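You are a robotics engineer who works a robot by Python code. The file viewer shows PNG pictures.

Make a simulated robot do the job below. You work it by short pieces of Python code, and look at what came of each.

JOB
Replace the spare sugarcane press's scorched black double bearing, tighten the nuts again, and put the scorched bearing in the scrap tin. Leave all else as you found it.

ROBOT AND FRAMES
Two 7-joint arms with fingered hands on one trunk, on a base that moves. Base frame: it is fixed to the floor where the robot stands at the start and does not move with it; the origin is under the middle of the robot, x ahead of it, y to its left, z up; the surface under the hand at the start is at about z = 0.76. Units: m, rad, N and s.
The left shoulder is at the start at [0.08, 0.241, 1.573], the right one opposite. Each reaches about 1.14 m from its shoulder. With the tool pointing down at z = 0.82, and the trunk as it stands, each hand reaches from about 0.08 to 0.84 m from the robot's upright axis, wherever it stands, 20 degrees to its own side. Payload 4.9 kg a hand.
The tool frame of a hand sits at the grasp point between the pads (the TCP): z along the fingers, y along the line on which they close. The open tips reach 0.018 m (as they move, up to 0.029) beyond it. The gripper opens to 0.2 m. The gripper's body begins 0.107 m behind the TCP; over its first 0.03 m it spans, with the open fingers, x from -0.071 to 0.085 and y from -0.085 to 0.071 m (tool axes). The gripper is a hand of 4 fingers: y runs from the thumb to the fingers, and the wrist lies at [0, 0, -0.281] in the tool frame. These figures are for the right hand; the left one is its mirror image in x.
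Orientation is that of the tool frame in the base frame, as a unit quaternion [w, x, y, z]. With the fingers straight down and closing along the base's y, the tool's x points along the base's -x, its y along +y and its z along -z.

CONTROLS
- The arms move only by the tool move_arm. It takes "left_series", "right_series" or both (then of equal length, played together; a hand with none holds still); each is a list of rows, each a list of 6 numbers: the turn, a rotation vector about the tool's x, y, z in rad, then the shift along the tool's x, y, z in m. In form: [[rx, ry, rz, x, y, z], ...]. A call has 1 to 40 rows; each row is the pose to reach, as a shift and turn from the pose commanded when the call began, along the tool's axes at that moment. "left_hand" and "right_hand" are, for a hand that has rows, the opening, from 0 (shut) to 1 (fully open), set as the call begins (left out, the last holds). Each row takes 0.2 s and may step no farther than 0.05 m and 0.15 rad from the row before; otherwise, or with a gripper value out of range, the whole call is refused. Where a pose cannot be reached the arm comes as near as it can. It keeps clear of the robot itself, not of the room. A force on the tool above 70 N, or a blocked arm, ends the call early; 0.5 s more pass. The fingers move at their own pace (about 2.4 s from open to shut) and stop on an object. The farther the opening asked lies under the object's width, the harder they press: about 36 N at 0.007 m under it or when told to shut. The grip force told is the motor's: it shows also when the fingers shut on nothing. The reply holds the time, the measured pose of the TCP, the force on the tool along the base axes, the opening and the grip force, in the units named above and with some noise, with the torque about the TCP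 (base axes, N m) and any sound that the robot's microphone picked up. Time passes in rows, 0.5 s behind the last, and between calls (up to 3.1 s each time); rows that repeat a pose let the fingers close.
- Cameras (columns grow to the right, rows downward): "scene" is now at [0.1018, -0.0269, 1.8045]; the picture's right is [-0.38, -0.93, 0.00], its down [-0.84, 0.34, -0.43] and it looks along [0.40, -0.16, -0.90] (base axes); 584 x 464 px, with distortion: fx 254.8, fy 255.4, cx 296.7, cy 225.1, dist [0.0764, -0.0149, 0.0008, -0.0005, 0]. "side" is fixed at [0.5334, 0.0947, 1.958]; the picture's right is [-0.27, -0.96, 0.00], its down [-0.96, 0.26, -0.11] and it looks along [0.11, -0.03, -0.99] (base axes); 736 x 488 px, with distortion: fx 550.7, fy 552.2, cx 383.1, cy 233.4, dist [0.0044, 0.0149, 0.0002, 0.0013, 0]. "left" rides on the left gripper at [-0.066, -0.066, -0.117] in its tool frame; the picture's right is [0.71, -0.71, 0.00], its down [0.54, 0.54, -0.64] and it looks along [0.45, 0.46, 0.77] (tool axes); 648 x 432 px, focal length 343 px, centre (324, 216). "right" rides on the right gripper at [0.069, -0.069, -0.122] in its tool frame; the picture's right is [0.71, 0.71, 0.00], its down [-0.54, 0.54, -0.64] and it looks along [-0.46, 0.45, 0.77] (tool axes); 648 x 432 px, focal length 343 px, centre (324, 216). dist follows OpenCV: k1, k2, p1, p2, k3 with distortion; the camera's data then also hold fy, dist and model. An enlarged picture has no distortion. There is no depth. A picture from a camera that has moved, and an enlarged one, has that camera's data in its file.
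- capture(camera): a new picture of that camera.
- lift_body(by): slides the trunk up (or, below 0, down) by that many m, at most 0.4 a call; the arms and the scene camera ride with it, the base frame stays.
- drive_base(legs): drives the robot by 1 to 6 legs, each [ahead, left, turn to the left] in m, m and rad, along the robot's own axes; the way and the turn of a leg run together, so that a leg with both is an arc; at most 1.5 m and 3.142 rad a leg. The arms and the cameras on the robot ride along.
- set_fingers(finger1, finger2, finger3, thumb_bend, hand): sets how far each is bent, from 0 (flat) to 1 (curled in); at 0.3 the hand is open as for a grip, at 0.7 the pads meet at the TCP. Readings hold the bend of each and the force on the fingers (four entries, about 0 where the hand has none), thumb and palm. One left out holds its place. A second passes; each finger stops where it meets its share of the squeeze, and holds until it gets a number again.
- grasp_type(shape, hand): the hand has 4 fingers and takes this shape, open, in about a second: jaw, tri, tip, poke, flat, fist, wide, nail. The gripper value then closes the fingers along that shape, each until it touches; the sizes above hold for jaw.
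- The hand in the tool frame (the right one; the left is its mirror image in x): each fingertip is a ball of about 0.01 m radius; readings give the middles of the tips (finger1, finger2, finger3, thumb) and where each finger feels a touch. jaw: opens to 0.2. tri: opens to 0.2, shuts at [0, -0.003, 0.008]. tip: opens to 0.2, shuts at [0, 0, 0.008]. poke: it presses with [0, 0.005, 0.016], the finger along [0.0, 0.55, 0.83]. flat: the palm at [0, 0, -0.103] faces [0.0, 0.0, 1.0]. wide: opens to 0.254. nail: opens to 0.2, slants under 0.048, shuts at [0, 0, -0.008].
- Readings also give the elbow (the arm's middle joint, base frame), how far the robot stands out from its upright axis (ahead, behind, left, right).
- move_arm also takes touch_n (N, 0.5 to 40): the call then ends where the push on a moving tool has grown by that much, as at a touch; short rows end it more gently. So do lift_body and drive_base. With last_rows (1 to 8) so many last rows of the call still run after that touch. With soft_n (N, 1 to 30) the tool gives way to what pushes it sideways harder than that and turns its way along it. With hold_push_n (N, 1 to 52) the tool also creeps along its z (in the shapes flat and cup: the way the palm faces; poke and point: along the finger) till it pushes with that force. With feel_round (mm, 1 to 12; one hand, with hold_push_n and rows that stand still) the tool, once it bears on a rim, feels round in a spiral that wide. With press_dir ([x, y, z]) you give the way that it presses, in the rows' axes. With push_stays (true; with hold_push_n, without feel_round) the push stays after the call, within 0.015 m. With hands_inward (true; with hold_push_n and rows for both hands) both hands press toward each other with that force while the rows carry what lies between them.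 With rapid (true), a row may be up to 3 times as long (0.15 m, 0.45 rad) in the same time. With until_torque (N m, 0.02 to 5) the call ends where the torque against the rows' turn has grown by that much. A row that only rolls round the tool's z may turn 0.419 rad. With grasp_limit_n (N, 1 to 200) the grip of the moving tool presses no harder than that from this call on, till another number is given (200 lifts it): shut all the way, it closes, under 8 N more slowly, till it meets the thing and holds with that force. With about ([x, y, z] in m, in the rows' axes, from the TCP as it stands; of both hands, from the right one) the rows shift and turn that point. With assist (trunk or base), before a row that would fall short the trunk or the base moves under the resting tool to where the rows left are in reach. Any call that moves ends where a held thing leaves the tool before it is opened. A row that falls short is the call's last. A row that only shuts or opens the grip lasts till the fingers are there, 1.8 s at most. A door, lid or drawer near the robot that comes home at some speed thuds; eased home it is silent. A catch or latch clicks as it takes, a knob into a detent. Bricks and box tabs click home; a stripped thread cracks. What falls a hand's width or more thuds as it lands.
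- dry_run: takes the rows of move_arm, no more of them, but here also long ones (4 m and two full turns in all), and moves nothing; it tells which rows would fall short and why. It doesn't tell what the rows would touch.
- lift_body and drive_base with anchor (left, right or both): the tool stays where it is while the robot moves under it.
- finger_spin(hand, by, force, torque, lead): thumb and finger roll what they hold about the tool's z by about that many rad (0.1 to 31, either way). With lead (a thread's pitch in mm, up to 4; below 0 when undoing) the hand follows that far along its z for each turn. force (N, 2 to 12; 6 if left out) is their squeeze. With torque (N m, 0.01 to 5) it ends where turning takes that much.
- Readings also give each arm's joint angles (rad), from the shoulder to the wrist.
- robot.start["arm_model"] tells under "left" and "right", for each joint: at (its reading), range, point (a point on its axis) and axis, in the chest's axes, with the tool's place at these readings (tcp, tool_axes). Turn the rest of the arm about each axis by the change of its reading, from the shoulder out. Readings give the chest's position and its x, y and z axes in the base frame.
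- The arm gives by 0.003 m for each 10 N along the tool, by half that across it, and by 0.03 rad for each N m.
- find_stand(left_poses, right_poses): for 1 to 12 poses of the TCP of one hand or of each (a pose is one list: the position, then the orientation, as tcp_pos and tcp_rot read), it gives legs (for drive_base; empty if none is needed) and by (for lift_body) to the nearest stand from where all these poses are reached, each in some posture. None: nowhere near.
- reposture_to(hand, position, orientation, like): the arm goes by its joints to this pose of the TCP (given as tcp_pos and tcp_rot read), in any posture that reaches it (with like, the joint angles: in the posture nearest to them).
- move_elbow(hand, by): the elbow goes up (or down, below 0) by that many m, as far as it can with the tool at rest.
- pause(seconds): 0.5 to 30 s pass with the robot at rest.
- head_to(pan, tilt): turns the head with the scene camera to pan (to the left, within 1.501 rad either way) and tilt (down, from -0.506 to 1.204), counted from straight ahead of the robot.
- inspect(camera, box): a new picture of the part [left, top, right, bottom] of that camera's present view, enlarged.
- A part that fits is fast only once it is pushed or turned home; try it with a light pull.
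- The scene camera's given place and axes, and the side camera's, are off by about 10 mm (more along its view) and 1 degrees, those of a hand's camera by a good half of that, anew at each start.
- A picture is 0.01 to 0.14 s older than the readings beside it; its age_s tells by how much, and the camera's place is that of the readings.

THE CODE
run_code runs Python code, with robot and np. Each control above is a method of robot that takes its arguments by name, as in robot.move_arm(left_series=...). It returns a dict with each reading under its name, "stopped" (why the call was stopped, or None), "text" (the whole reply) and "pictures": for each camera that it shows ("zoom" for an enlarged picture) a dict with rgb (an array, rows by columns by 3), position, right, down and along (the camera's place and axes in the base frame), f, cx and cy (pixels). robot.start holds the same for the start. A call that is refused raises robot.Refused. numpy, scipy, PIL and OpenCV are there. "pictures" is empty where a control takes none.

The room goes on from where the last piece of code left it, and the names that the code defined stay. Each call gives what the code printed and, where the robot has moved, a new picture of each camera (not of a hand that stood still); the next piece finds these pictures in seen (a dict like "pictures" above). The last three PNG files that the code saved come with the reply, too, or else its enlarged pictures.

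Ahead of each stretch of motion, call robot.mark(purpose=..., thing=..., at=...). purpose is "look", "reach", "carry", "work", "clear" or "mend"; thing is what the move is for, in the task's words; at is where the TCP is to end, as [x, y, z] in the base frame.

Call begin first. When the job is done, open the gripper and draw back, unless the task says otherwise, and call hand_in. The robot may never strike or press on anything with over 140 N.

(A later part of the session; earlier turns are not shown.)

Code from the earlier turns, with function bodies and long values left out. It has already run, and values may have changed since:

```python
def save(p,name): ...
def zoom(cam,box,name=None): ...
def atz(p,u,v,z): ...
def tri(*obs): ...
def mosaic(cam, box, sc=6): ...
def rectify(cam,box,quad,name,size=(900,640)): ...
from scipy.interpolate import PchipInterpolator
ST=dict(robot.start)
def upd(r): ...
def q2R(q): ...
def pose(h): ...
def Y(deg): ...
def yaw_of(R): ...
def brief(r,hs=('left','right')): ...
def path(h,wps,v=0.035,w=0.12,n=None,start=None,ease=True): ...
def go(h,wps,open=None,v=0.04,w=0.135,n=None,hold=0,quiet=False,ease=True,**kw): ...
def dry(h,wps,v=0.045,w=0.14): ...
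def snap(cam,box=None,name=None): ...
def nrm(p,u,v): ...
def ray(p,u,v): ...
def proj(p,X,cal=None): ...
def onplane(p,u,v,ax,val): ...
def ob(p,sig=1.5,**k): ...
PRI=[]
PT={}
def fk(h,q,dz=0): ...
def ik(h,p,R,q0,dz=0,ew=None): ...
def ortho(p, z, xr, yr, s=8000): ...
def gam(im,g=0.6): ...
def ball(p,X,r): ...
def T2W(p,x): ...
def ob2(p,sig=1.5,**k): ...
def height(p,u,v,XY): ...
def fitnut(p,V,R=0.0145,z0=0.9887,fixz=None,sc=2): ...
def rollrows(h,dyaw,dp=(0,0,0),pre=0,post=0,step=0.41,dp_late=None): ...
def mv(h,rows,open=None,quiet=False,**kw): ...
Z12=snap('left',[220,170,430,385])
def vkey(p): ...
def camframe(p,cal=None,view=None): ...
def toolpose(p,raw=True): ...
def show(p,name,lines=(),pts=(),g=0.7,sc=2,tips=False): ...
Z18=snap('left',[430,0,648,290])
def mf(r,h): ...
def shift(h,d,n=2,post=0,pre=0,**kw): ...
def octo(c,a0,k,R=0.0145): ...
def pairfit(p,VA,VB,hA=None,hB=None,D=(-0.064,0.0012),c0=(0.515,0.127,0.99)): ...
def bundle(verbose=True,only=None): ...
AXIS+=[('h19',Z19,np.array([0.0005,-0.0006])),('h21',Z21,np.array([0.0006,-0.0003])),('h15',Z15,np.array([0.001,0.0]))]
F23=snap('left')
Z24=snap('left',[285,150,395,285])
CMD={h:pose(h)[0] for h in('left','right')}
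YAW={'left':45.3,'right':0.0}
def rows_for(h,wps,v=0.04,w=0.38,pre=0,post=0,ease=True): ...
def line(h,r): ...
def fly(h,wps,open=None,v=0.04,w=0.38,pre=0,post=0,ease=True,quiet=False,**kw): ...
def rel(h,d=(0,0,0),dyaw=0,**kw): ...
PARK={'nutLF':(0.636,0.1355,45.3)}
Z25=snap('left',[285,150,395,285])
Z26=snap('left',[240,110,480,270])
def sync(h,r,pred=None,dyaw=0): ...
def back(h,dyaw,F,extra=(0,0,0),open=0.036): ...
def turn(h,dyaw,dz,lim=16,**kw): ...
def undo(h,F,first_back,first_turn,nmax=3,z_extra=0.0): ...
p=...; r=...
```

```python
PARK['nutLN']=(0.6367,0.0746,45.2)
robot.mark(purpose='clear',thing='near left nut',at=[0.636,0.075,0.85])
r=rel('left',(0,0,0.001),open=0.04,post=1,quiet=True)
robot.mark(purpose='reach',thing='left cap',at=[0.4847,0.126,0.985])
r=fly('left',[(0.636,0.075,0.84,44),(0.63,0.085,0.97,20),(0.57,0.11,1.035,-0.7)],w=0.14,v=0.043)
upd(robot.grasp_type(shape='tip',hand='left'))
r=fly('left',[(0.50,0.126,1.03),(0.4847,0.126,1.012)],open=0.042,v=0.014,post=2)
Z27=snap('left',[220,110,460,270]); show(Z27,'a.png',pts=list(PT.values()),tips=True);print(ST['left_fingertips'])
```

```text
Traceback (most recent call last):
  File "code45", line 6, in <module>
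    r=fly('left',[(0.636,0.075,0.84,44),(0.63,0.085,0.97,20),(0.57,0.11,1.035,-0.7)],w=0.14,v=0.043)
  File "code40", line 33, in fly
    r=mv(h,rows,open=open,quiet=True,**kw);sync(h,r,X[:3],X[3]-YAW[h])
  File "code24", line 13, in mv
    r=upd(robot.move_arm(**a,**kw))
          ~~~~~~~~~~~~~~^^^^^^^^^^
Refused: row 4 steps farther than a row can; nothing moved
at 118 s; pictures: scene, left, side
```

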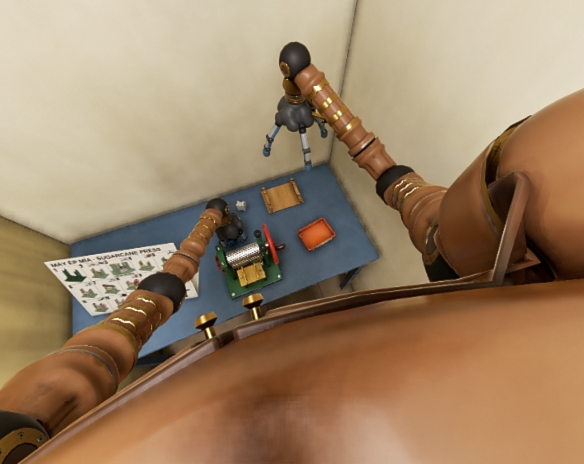

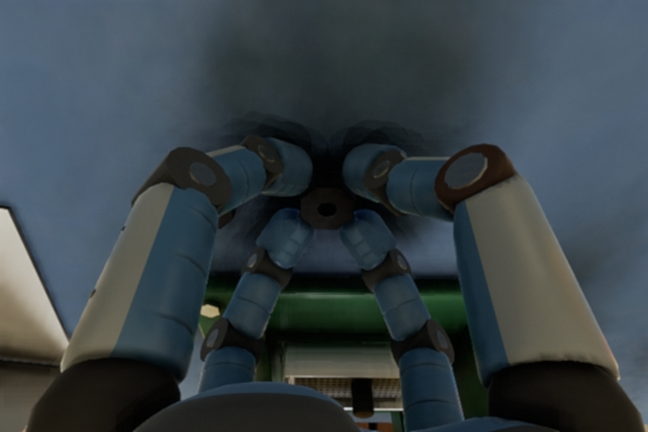

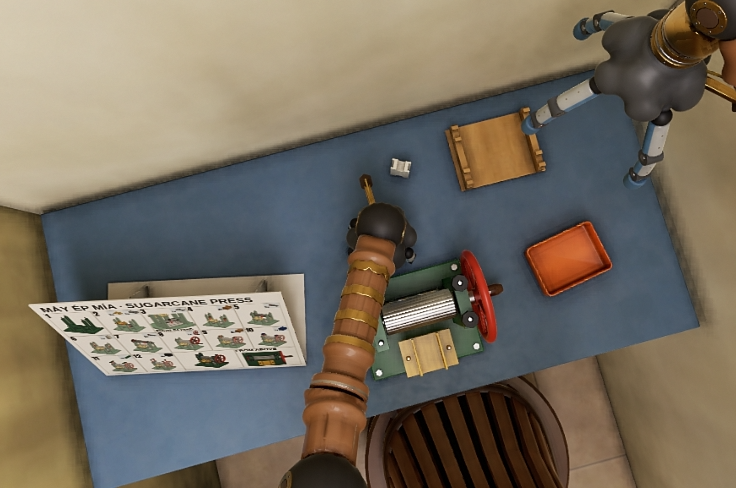

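```python
def rows_for(h,wps,v=0.04,w=0.135,pre=0,post=0,ease=True,wmax=0.148):
    X=[np.r_[CMD[h],YAW[h]]]
    for q in wps: X.append(np.r_[q[:3],q[3] if len(q)>3 else X[-1][3]])
    X=np.array(X,float);D=np.diff(X,axis=0)
    s=np.r_[0,np.cumsum(np.maximum(np.maximum(np.linalg.norm(D[:,:3],axis=1)/v,np.abs(np.radians(D[:,3]))/w),1e-3))]
    f=PchipInterpolator(s,X);N=max(1,int(np.ceil(s[-1]+(0.9 if ease and s[-1]>1.5 else -1e-6))))
    while True:
        wt=np.ones(N)
        if ease and N>2: wt[0]=.55;wt[-1]=.5
        Q=f(np.r_[0,np.minimum(np.cumsum(wt)/wt.sum(),1)*s[-1]]);d=np.diff(Q,axis=0)
        if np.linalg.norm(d[:,:3],axis=1).max()<0.049 and np.abs(np.radians(d[:,3])).max()<wmax: break
        N+=1
    Ry=Y(YAW[h])
    rows=[[0,0,float(-np.radians(q[3]-X[0,3])),*map(float,Ry.inv().apply(q[:3]-X[0,:3]))] for q in Q[1:]]
    return [[0.]*6]*pre+rows+[rows[-1]]*post,X[-1]
def fly(h,wps,open=None,v=0.04,w=None,pre=0,post=0,ease=True,quiet=False,**kw):
    rap=kw.get('rapid',False)
    rows,X=rows_for(h,wps,v,w or (0.33 if rap else 0.135),pre,post,ease,0.42 if rap else 0.148)
    r=mv(h,rows,open=open,quiet=True,**kw);sync(h,r,X[:3],X[3]-YAW[h])
    if not quiet: line(h,r)
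    return r
r=fly('left',[(0.636,0.075,0.84,44),(0.63,0.085,0.97,20),(0.57,0.11,1.035,-0.7)],v=0.043)
upd(robot.grasp_type(shape='tip',hand='left'))
r=fly('left',[(0.50,0.126,1.03),(0.4847,0.126,1.012)],open=0.042,v=0.014,post=2)
Z27=snap('left',[220,110,460,270]); show(Z27,'a.png',pts=list(PT.values()),tips=True);print(ST['left_fingertips'])
```

```text
t 120.1 left [0.5686 0.111  1.0363] yaw -0.7 F [-0.4 -0.2  0.3] T [-0.03, -0.04, 0.02] w 0.039 ff [0.0, 0.1, 0.0, 0.0, 0.1, 0.1] | cmd [0.5694 0.1103 1.0359] 
t 124.3 left [0.4826 0.1265 1.0109] yaw -0.7 F [ 0.3  0.  -0.1] T [0.04, 0.0, 0.0] w 0.0422 ff [0.0, 0.0, 0.0, 0.0, 0.0, 0.0] | cmd [0.4836 0.1264 1.011 ] 
[[-0.1391, 0.0003, -0.0072], [-0.0005, 0.0216, 0.0048], [0.1432, -0.0003, -0.0109], [-0.0002, -0.0282, 0.0065]]
at 124 s; pictures: scene, left, side, a.png
```

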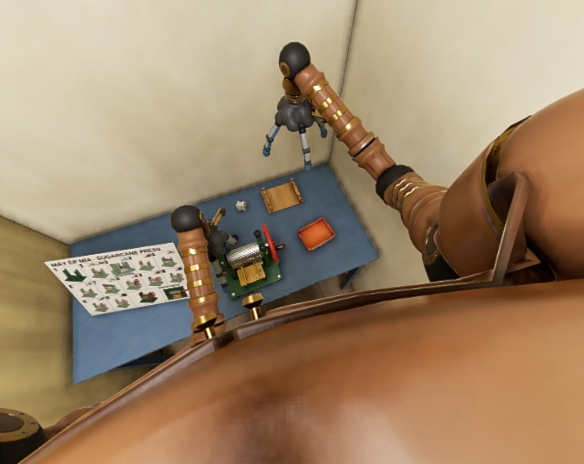

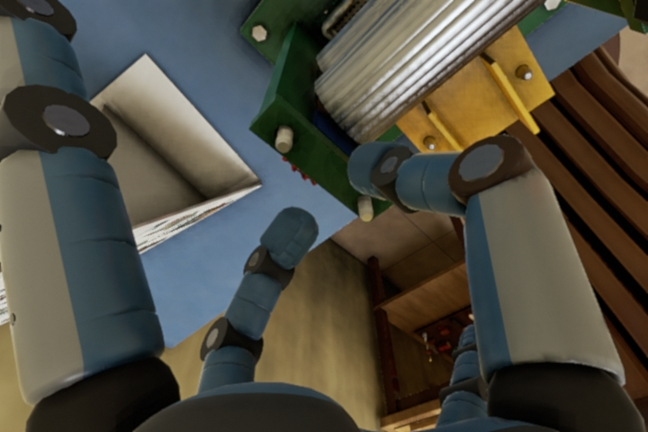

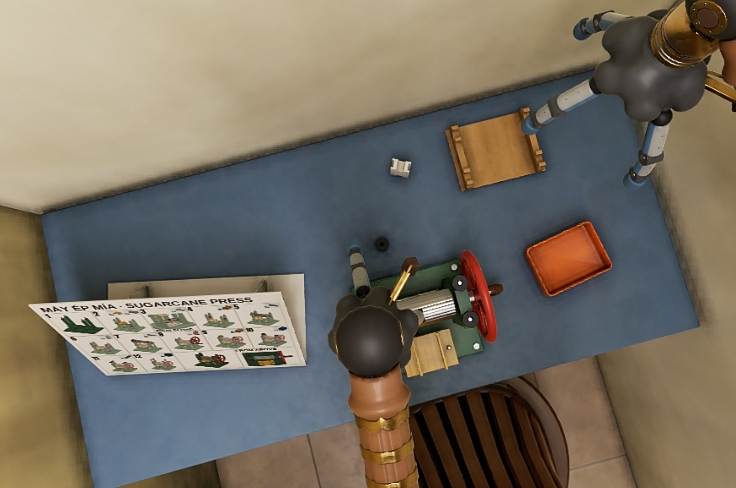

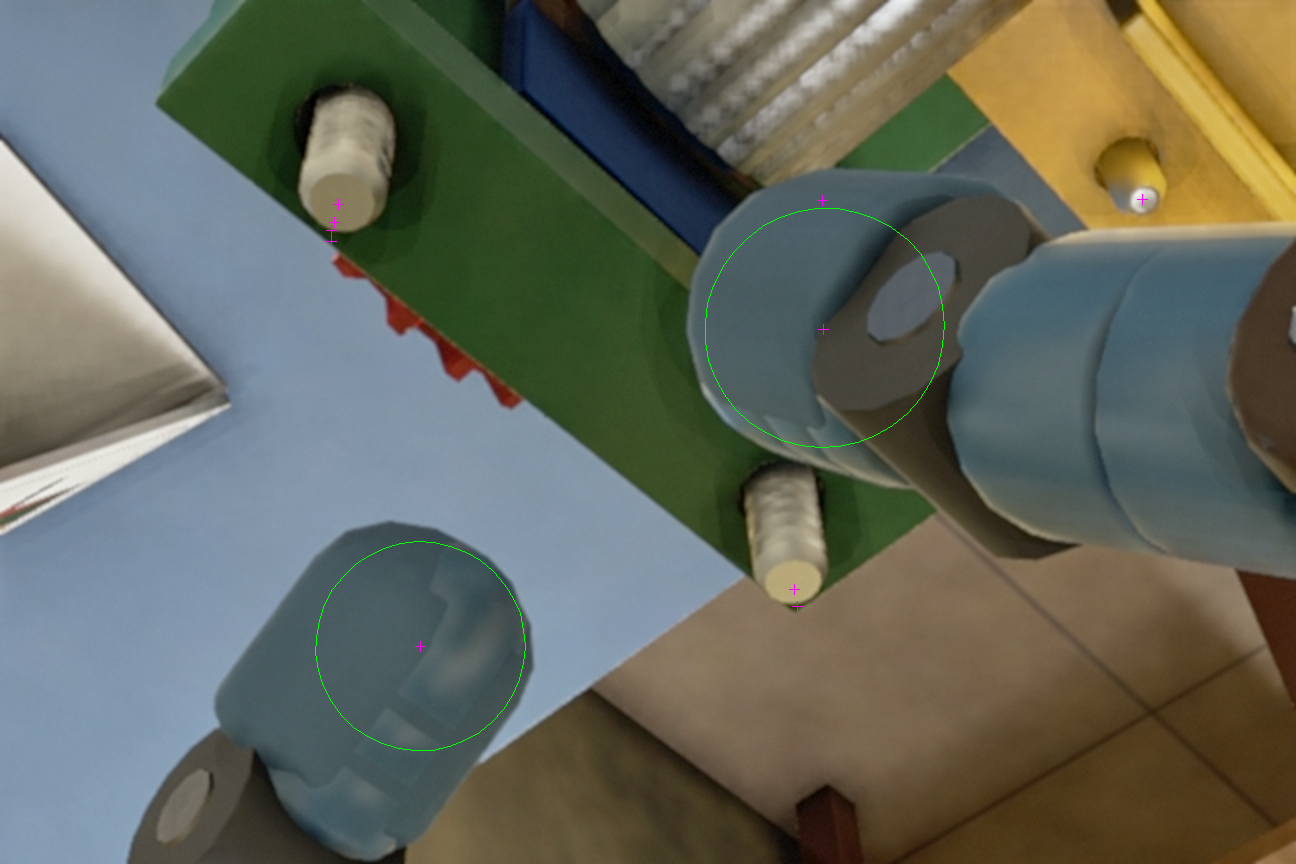

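```python
F27=snap('left')
ob2(Z27,1.2,sLF=(342,202),sLN=(792,581),pL=(1143,201)); ob(F27,0.7,bLF=(259,33),pR=(527,76))
ob2(Z26,1.2,sLF=(1102,147),nLN=(488,380))
ob(F23,0.7,bLF=(302,294),bRF=(602,298))
PRI.append(lambda P:(P['qNL0'][2]-0.7615)/0.001)
bundle(only=('s','n','b'))
sLF,sLN=PT['sLF'],PT['sLN']
print('hole',height(Z27,352/2,122/2,sLF),height(Z27,782/2,490/2,sLN))
for z in (0.975,0.977,0.979): print(z,onplane(Z27,157/2,102/2,2,z),onplane(Z27,795/2,612/2,2,z),onplane(Z27,366/2,0,2,z),onplane(Z27,690/2,290/2,2,z))
yR=PT['sRF'][1]+0.0004
for uv in[(1072,432),(1144,490),(1068,655),(1015,590)]: print('pad',onplane(Z18,uv[0]/2,uv[1]/2,1,yR+0.0108))
for uv in[(533,470),(699,455),(704,537),(526,551)]: print('pad',onplane(Z12,uv[0]/2,uv[1]/2,1,yR+0.0108))
```

```text
side [ 0.      0.0083  0.0222  0.0013 -0.0052  0.0039] +- [0.0031 0.0031 0.0035 0.0028 0.0029 0.0041]
scene [ 0.0009  0.0019 -0.0098 -0.0113 -0.0027  0.0004] +- [0.0054 0.0053 0.0055 0.0056 0.0058 0.0051]
left [-0.0028 -0.0043 -0.0172 -0.0039  0.0037 -0.0045] +- [0.0006 0.0009 0.0011 0.0023 0.0029 0.0031]
right [-0.     -0.0014 -0.005   0.0041  0.0032  0.0017] +- [0.0018 0.0019 0.0024 0.0044 0.0045 0.0043]
bLF [0.5497 0.1508 0.7777] +- [0.0006 0.0005 0.0013]
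bLN [0.3808 0.153  0.7778] +- [0.0008 0.0008 0.0013]
bRF [ 0.547  -0.0572  0.7777] +- [0.001  0.0009 0.0013]
bRN [ 0.3784 -0.055   0.7777] +- [0.0014 0.0013 0.0013]
nLN [0.453  0.1262 0.9921] +- [0.0005 0.0005 0.0011]
nRF [ 0.5139 -0.0308  0.9921] +- [0.0008 0.0008 0.0011]
nRN [ 0.4511 -0.0298  0.9921] +- [0.0009 0.0009 0.0011]
sLF [0.5164 0.1255 0.9885] +- [0.0004 0.0004 0.0011]
sLN [0.453  0.1263 0.9885] +- [0.0005 0.0005 0.0011]
sRF [ 0.5139 -0.0308  0.9885] +- [0.0008 0.0008 0.0012]
sRN [ 0.4511 -0.0298  0.9885] +- [0.0009 0.0009 0.0012]
  res pR left 5 [2.4 6.4]
fix res [ 1.1  0.4 -0.2  1.3  1.6 -0.5 -0.6 -0.2 -0.4 -0.   0.   0.2] axis [0.5 1.4 0.6 0.4 0.7 0.5]
hole [0.5168 0.1257 0.9728] [0.4528 0.126  0.9725]
0.975 [0.5318 0.1362 0.975 ] [0.4396 0.1357 0.975 ] [0.5243 0.1146 0.975 ] [0.4806 0.1146 0.975 ]
0.977 [0.5322 0.1352 0.977 ] [0.4411 0.1347 0.977 ] [0.5248 0.1139 0.977 ] [0.4816 0.1139 0.977 ]
0.979 [0.5325 0.1342 0.979 ] [0.4426 0.1336 0.979 ] [0.5252 0.1131 0.979 ] [0.4826 0.1131 0.979 ]
pad [ 0.5029 -0.0196  0.9416]
pad [ 0.5036 -0.0196  0.9647]
pad [ 0.4623 -0.0196  0.9631]
pad [ 0.4629 -0.0196  0.9414]
pad [ 0.4631 -0.0196  0.9411]
pad [ 0.5026 -0.0196  0.9415]
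pad [ 0.503  -0.0196  0.9642]
pad [ 0.4629 -0.0196  0.9636]
at 124 s; pictures: none, as the robot has not moved
```

```python
PRI.pop()
ob2(Z27,2,cLF=(352,122),cLN=(782,490)); ob2(Z26,2,cLF=(1066,88))
PT['cLF']=PT['sLF']-[0,0,.016];PT['cLN']=PT['sLN']-[0,0,.016]
PRI.append(lambda P:np.r_[(P['cLF']-P['sLF'])[:2]/0.0003,(P['cLN']-P['sLN'])[:2]/0.0003,(P['cLF'][2]-P['cLN'][2])/0.0002,(P['cLF'][2]-0.9775)/0.0006])
S2=snap('side',[320,205,442,286]); show(S2,'a.png',g=0.7,sc=1)
ob(Z25,1.5,t1=(288,187));ob(Z24,1.5,t1=(291,195));PT['t1']=np.array([0.636,0.1355,0.78])
AXIS.append(('t1',Z24,np.array([0.0008,-0.0006])))
PRI.append(lambda P:(P['t1'][2]-P['qNL0'][2]-(P['nLN'][2]-P['cLN'][2]))/0.0005)
bundle()
show(Z27,'b.png',pts=list(PT.values()),tips=True)
```

```text
side [-0.0002  0.0082  0.0208  0.0014 -0.0048  0.0044] +- [0.0031 0.003  0.0035 0.0028 0.0029 0.0041]
scene [-0.0001  0.0002 -0.011  -0.012  -0.002   0.0001] +- [0.0054 0.0052 0.0055 0.0056 0.0057 0.0051]
left [-0.0027 -0.0026 -0.0185 -0.0025  0.0038 -0.0048] +- [0.0006 0.0007 0.001  0.0022 0.0029 0.0031]
right [ 0.0001 -0.0014 -0.0058  0.0036  0.0028  0.0035] +- [0.0018 0.0019 0.0024 0.0045 0.0045 0.0044]
bLF [0.5496 0.1507 0.7799] +- [0.0006 0.0005 0.0012]
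bLN [0.3808 0.1529 0.7799] +- [0.0008 0.0008 0.0013]
bRF [ 0.5469 -0.0572  0.7798] +- [0.001  0.0009 0.0012]
bRN [ 0.3785 -0.0549  0.7799] +- [0.0014 0.0013 0.0013]
cLF [0.5166 0.1252 0.9769] +- [0.0005 0.0005 0.0006]
cLN [0.4533 0.1259 0.9769] +- [0.0006 0.0006 0.0007]
h15 [0.5164 0.1255 0.9948] +- [0.0005 0.0005 0.0008]
h19 [0.5166 0.1253 0.9966] +- [0.0005 0.0005 0.001 ]
h21 [0.5166 0.1254 0.9971] +- [0.0005 0.0005 0.001 ]
nLN [0.4531 0.1261 0.9944] +- [0.0005 0.0005 0.0008]
nRF [ 0.5139 -0.0306  0.9945] +- [0.0008 0.0008 0.0008]
nRN [ 0.4513 -0.0295  0.9944] +- [0.0009 0.0009 0.0008]
pL [0.4041 0.0878 0.8947] +- [0.0008 0.0007 0.0011]
pR [0.4035 0.0094 0.8947] +- [0.0009 0.0008 0.0011]
qFL [0.7956 0.0072 0.8193] +- [0.0013 0.0013 0.0011]
qFR [ 0.7774 -0.0279  0.8193] +- [0.0013 0.0012 0.0011]
qNL [0.7765 0.0173 0.8193] +- [0.0012 0.0012 0.0011]
qNL0 [0.7766 0.0173 0.7627] +- [0.0012 0.0012 0.0012]
qNR [ 0.7583 -0.0179  0.8193] +- [0.0012 0.0012 0.0011]
qNR0 [ 0.7583 -0.0179  0.7627] +- [0.0012 0.0012 0.0012]
sLF [0.5164 0.1254 0.9911] +- [0.0004 0.0004 0.0008]
sLN [0.4532 0.1261 0.9911] +- [0.0005 0.0005 0.0008]
sRF [ 0.5139 -0.0306  0.9911] +- [0.0008 0.0008 0.0008]
sRN [ 0.4513 -0.0296  0.9911] +- [0.0009 0.0009 0.0008]
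t1 [0.637  0.136  0.7801] +- [0.001  0.0009 0.0013]
left [0.4877 0.2129 1.1397] [ 0.0005 -0.0002  0.0002 -0.0001 -0.0004  0.0001]
left [0.5286 0.2207 1.1349] [ 0.0007 -0.0015  0.0009 -0.0013  0.0004 -0.0001]
left [0.5298 0.2183 1.1124] [-0.0001 -0.0011 -0.0007 -0.0002  0.     -0.    ]
left [0.5453 0.0427 1.11  ] [ 0.0007  0.0003 -0.0001  0.     -0.0007 -0.0002]
left [0.5483 0.0614 1.1275] [0.     0.0001 0.0007 0.0001 0.0001 0.0007]
left [0.5492 0.0418 1.144 ] [-0.      0.0004  0.0004  0.0007  0.0005  0.0001]
left [0.5609 0.0442 1.1112] [ 0.0012  0.0007 -0.0005  0.0002 -0.0008 -0.0007]
left [0.6059 0.1523 1.1146] [-0.0011 -0.0001 -0.0001  0.0006  0.0011  0.0007]
left [0.6084 0.1114 1.1142] [-0.0009  0.001  -0.0002  0.0003 -0.0003 -0.0001]
left [0.6625 0.0591 1.1721] [-0.0006  0.0001  0.0001  0.0001  0.0012 -0.0004]
left [0.7277 0.1375 0.8973] [-0.0001 -0.0007  0.0001 -0.0004  0.0001  0.0003]
left [0.7279 0.1348 0.912 ] [ 0.     -0.0001  0.0003 -0.0008  0.0002 -0.0003]
left [0.7285 0.1365 0.8963] [ 0.0001  0.0007  0.0003  0.0004  0.0001 -0.0003]
right [ 0.6314 -0.3405  1.3265] [-0.0002  0.      0.0002  0.0002  0.0005  0.    ]
  res pR left 5 [2.2 6.5]
fix res [ 1.1 -0.4 -0.3  0.7  1.7 -1.3 -0.9 -1.  -0.5 -0.2  0.2  0.1] axis [ 0.6  1.3  0.8  0.2  0.9  0.4 -0.5  0.2]
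at 124 s; pictures: a.png, b.png
```

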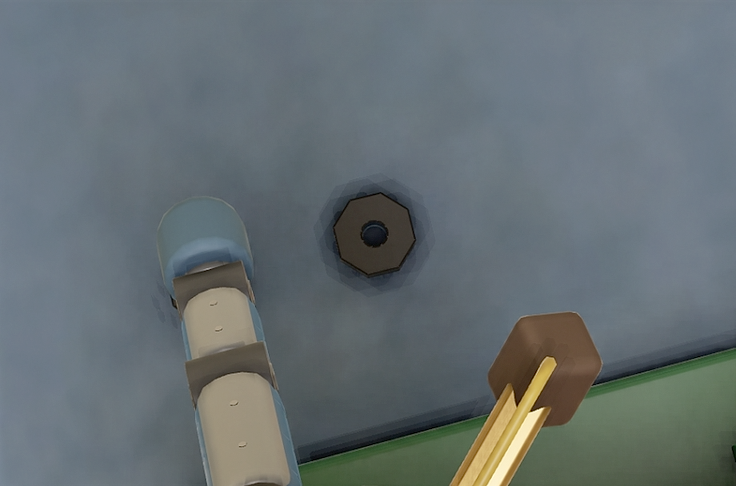

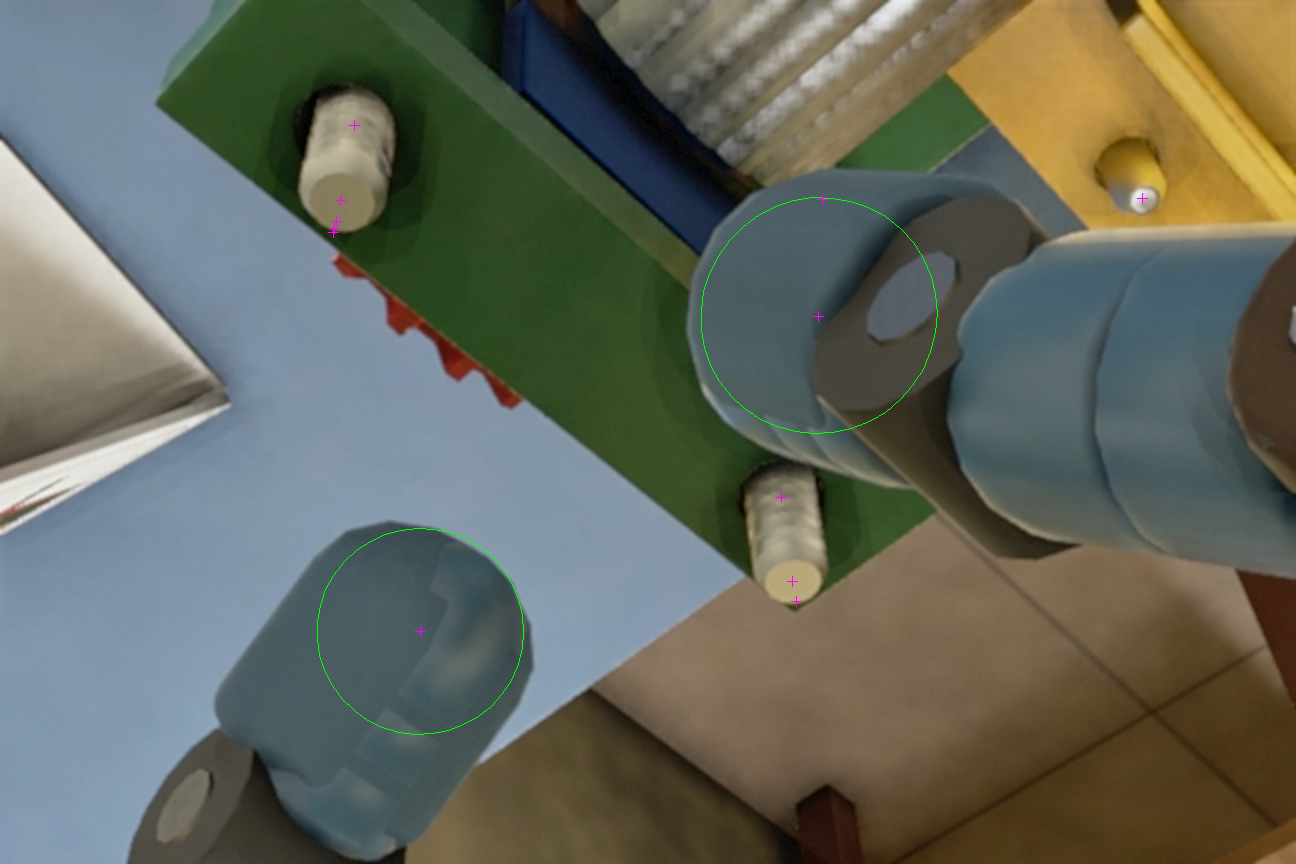

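```python
r=fly('left',[(0.4848,0.1257,0.997),(0.4848,0.1257,0.9825)],v=0.012)
r=rel('left',(0,0,0),open=0.0,post=2,grasp_limit_n=10); print(ST['left_fingertips'])
Z28=snap('left',[220,130,460,290]); show(Z28,'a.png',tips=True)
CAPL_GRIP=(CMD['left'].copy(),pose('left')[0],Z28)
robot.mark(purpose='carry',thing='left cap',at=[0.636,0.105,0.795])
r=rel('left',(0,0,0.028),v=0.006,ease=False,touch_n=7)
Z29=snap('left',[220,130,460,290]); show(Z29,'b.png',tips=True)
```

```text
t 125.6 left [0.4852 0.1268 0.9803] yaw -0.7 F [ 0.8  0.6 -0.7] T [0.01, 0.02, -0.01] w 0.0412 ff [0.1, 0.1, 0.0, 0.0, 0.1, 0.1] | cmd [0.485  0.1261 0.9817] 
t 127.7 left [0.4844 0.1271 0.9809] yaw -0.7 F [-0.  -0.3  0.2] T [-0.01, 0.01, -0.02] w 0.0174 ff [0.0, 8.6, 0.0, 0.0, 9.5, 0.0] | cmd [0.4848 0.1262 0.9813] 
[[-0.1283, 0.0004, 0.0008], [0.0003, 0.0179, 0.0085], [0.1263, -0.0002, 0.0016], [-0.0005, -0.0187, 0.0078]]
t 129.3 left [0.4861 0.1282 1.0098] yaw -0.7 F [ 0.5  0.  -0.8] T [0.02, 0.0, -0.04] w 0.0173 ff [0.0, 9.1, 0.0, 0.1, 9.1, 0.0] | cmd [0.4857 0.127  1.0095]
at 129 s; pictures: scene, left, side, a.png, b.png
```

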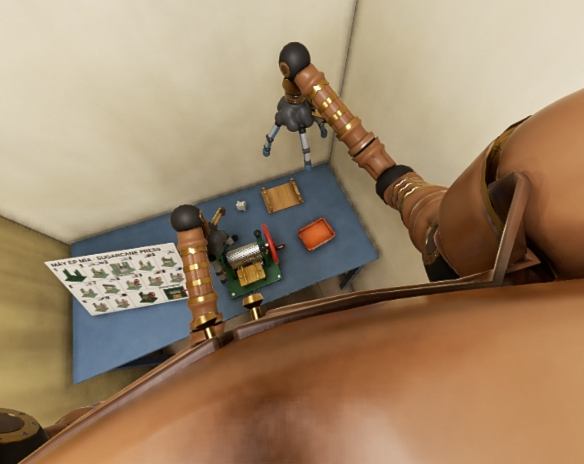

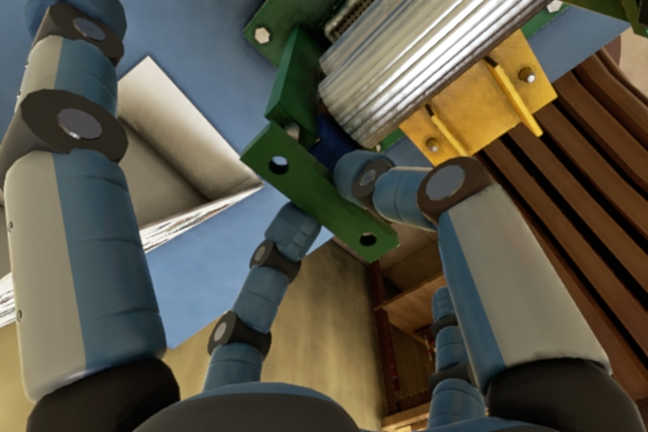

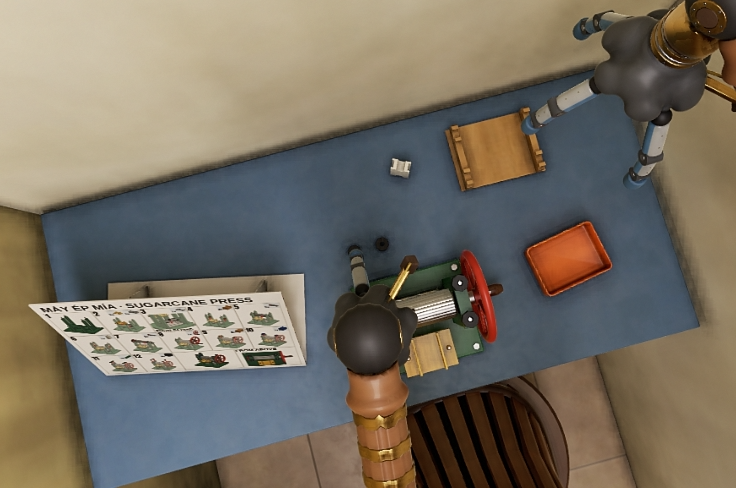

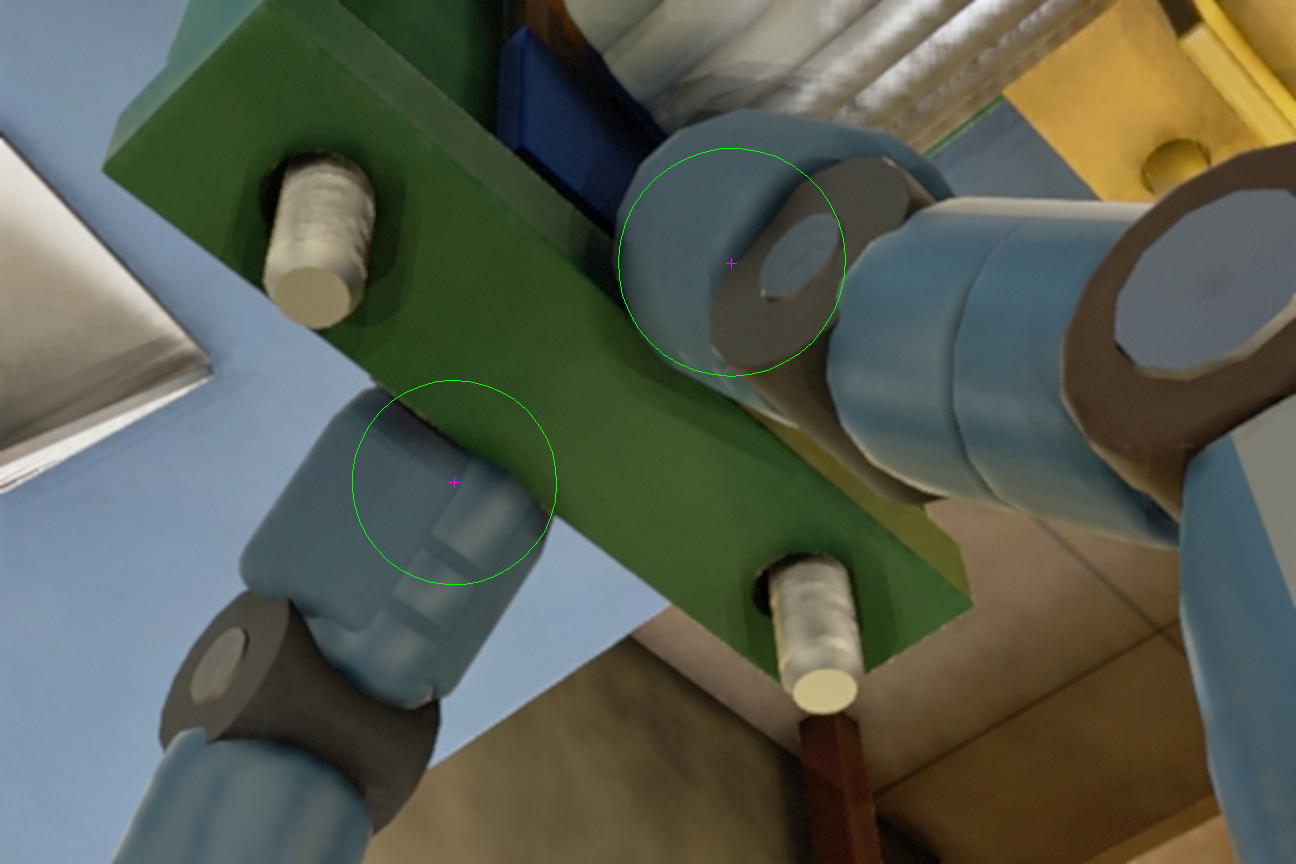

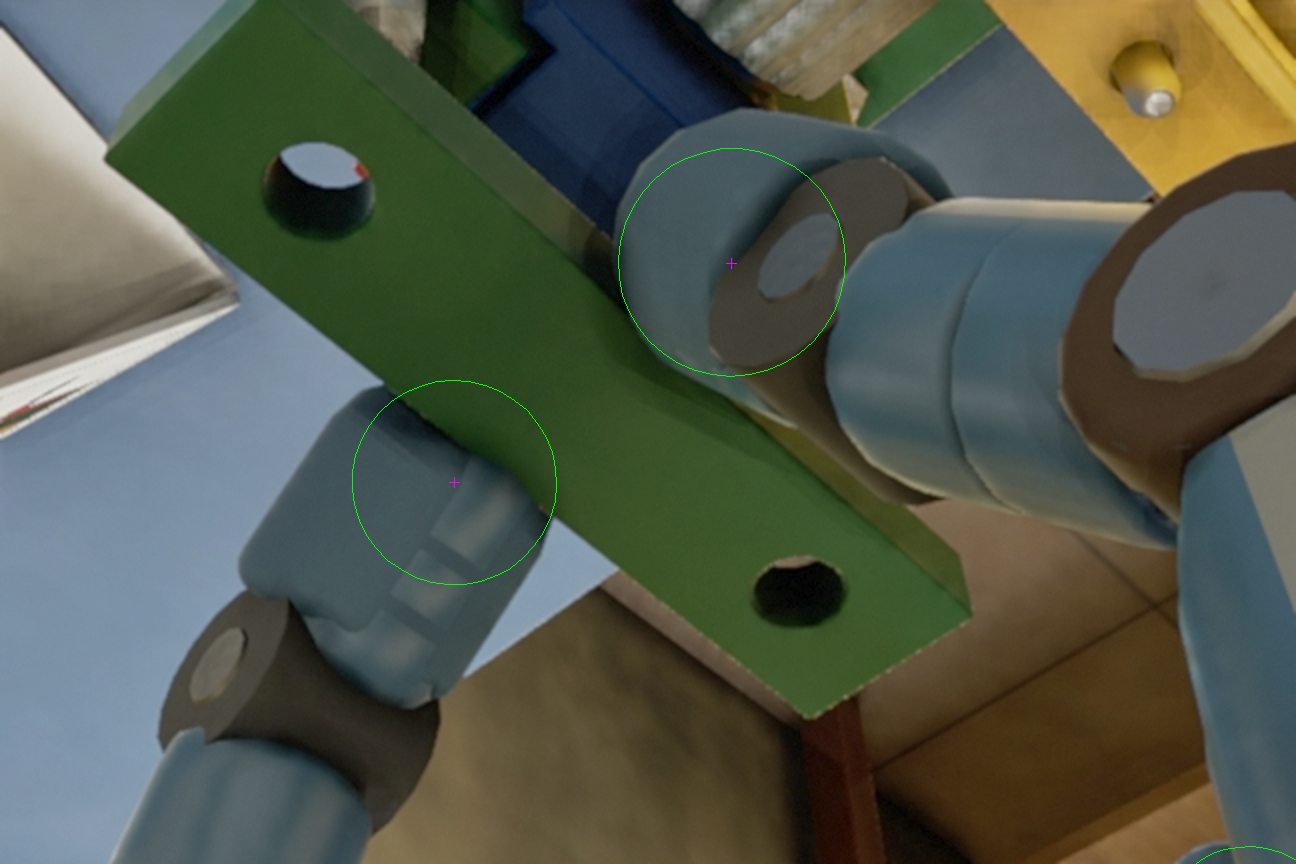

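```python
r=fly('left',[(0.52,0.12,1.025,-20),(0.60,0.105,1.01,-70),(0.6364,0.105,0.92,-89.5),(0.6364,0.105,0.807,-89.5)],v=0.035)
Z30=snap('left',[200,100,480,290]); show(Z30,'a.png',pts=[PT['t1'],[0.6367,0.0746,0.78]],g=0.55)
```

```text
t 133.3 left [0.638  0.1048 0.8081] yaw -89.6 F [-0.1 -0.2 -1.3] T [-0.01, -0.02, 0.0] w 0.0173 ff [0.0, 9.1, 0.0, 0.0, 9.1, 0.0] | cmd [0.6371 0.1039 0.8079]
at 133 s; pictures: scene, left, side, a.png
```

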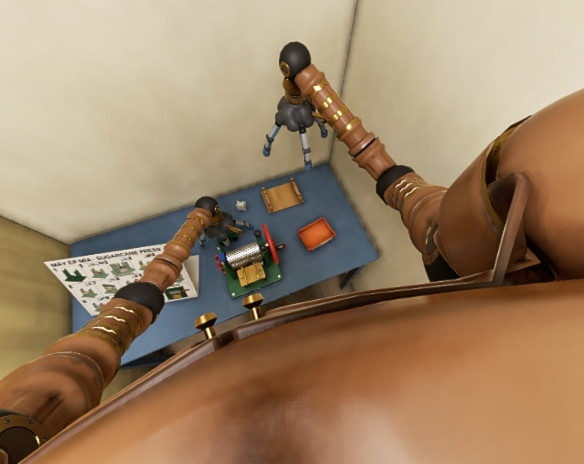

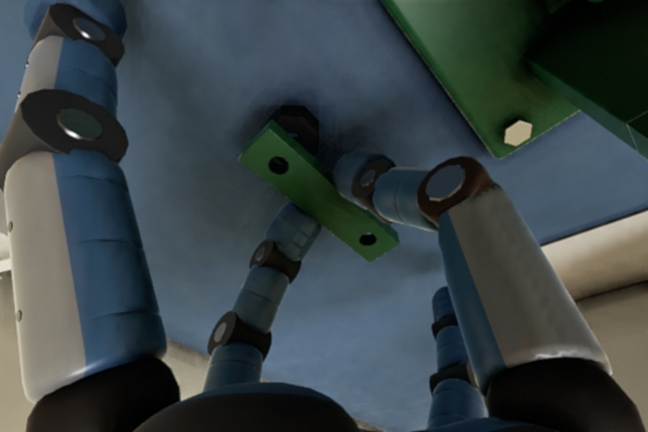

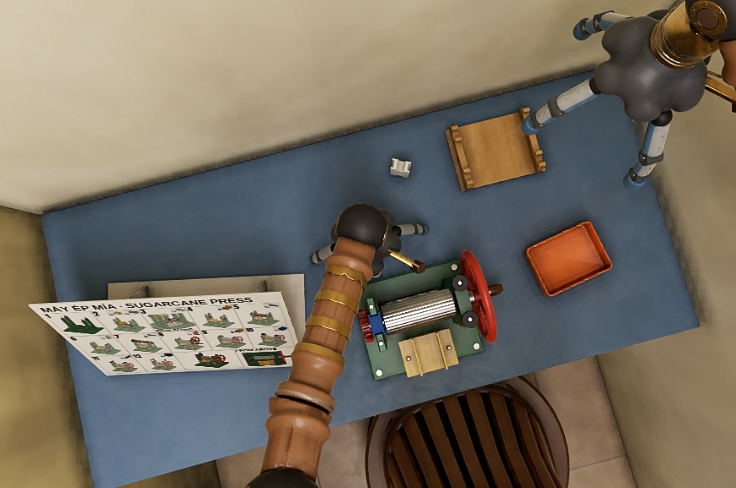

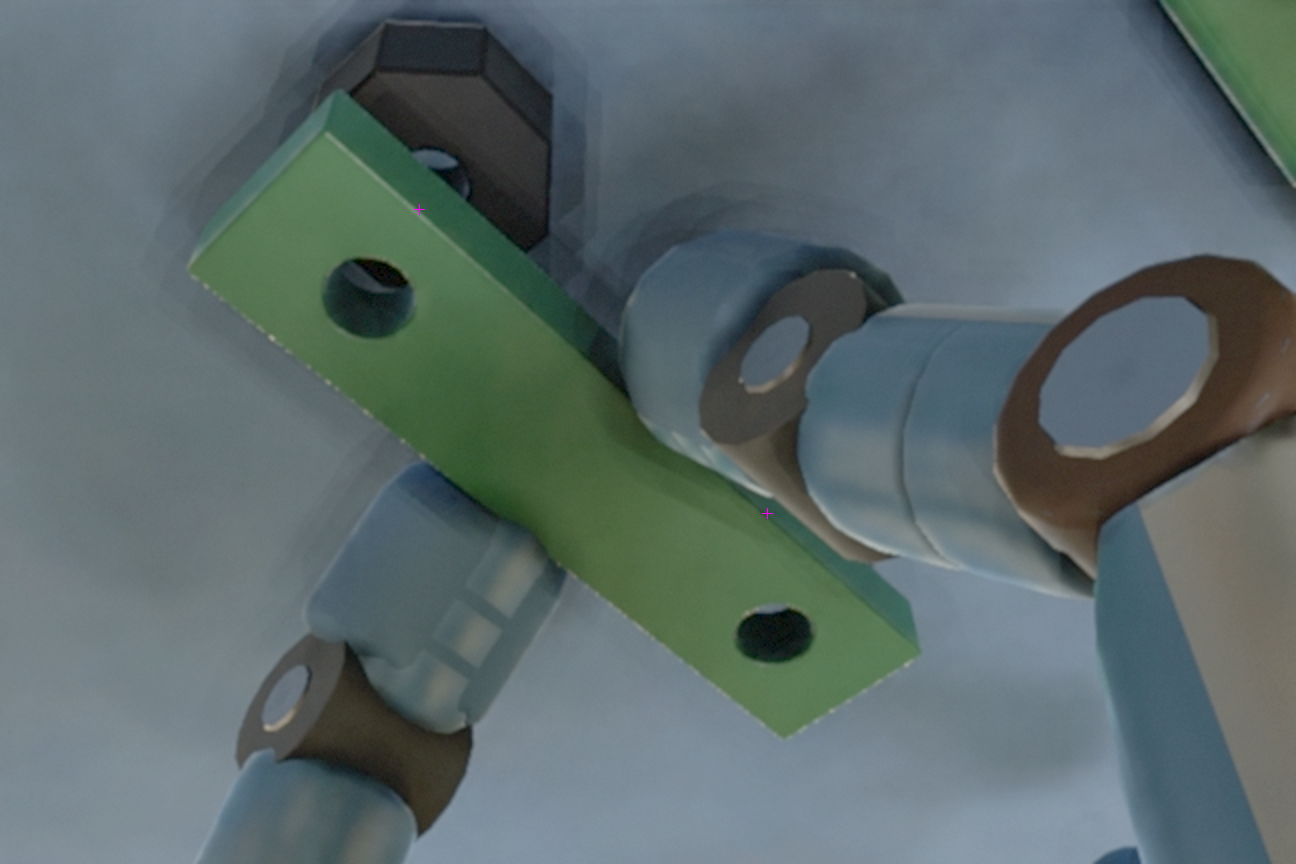

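```python
r=fly('left',[(0.6355,0.1042,0.80),(0.6355,0.1042,0.783)],v=0.004,ease=False,touch_n=2.5)
Z31=snap('left',[200,100,480,290]); show(Z31,'a.png',pts=[PT['t1'],[0.6367,0.0746,0.78]],g=0.55)
S3=snap('side',[340,290,430,365]); show(S3,'b.png')
```

```text
t 135.1 left [0.6349 0.1031 0.7905] yaw -89.8 F [-0.6 -0.1 -1.4] T [-0.05, -0.01, -0.02] w 0.0177 ff [0.0, 9.7, 0.0, 0.0, 9.7, 0.0] | cmd [0.6345 0.1032 0.7911] STOP stopped in row 6 (left hand): the force on the tool changed by as much as was asked; the commanded pose now li
at 135 s; pictures: scene, left, side, a.png, b.png
```

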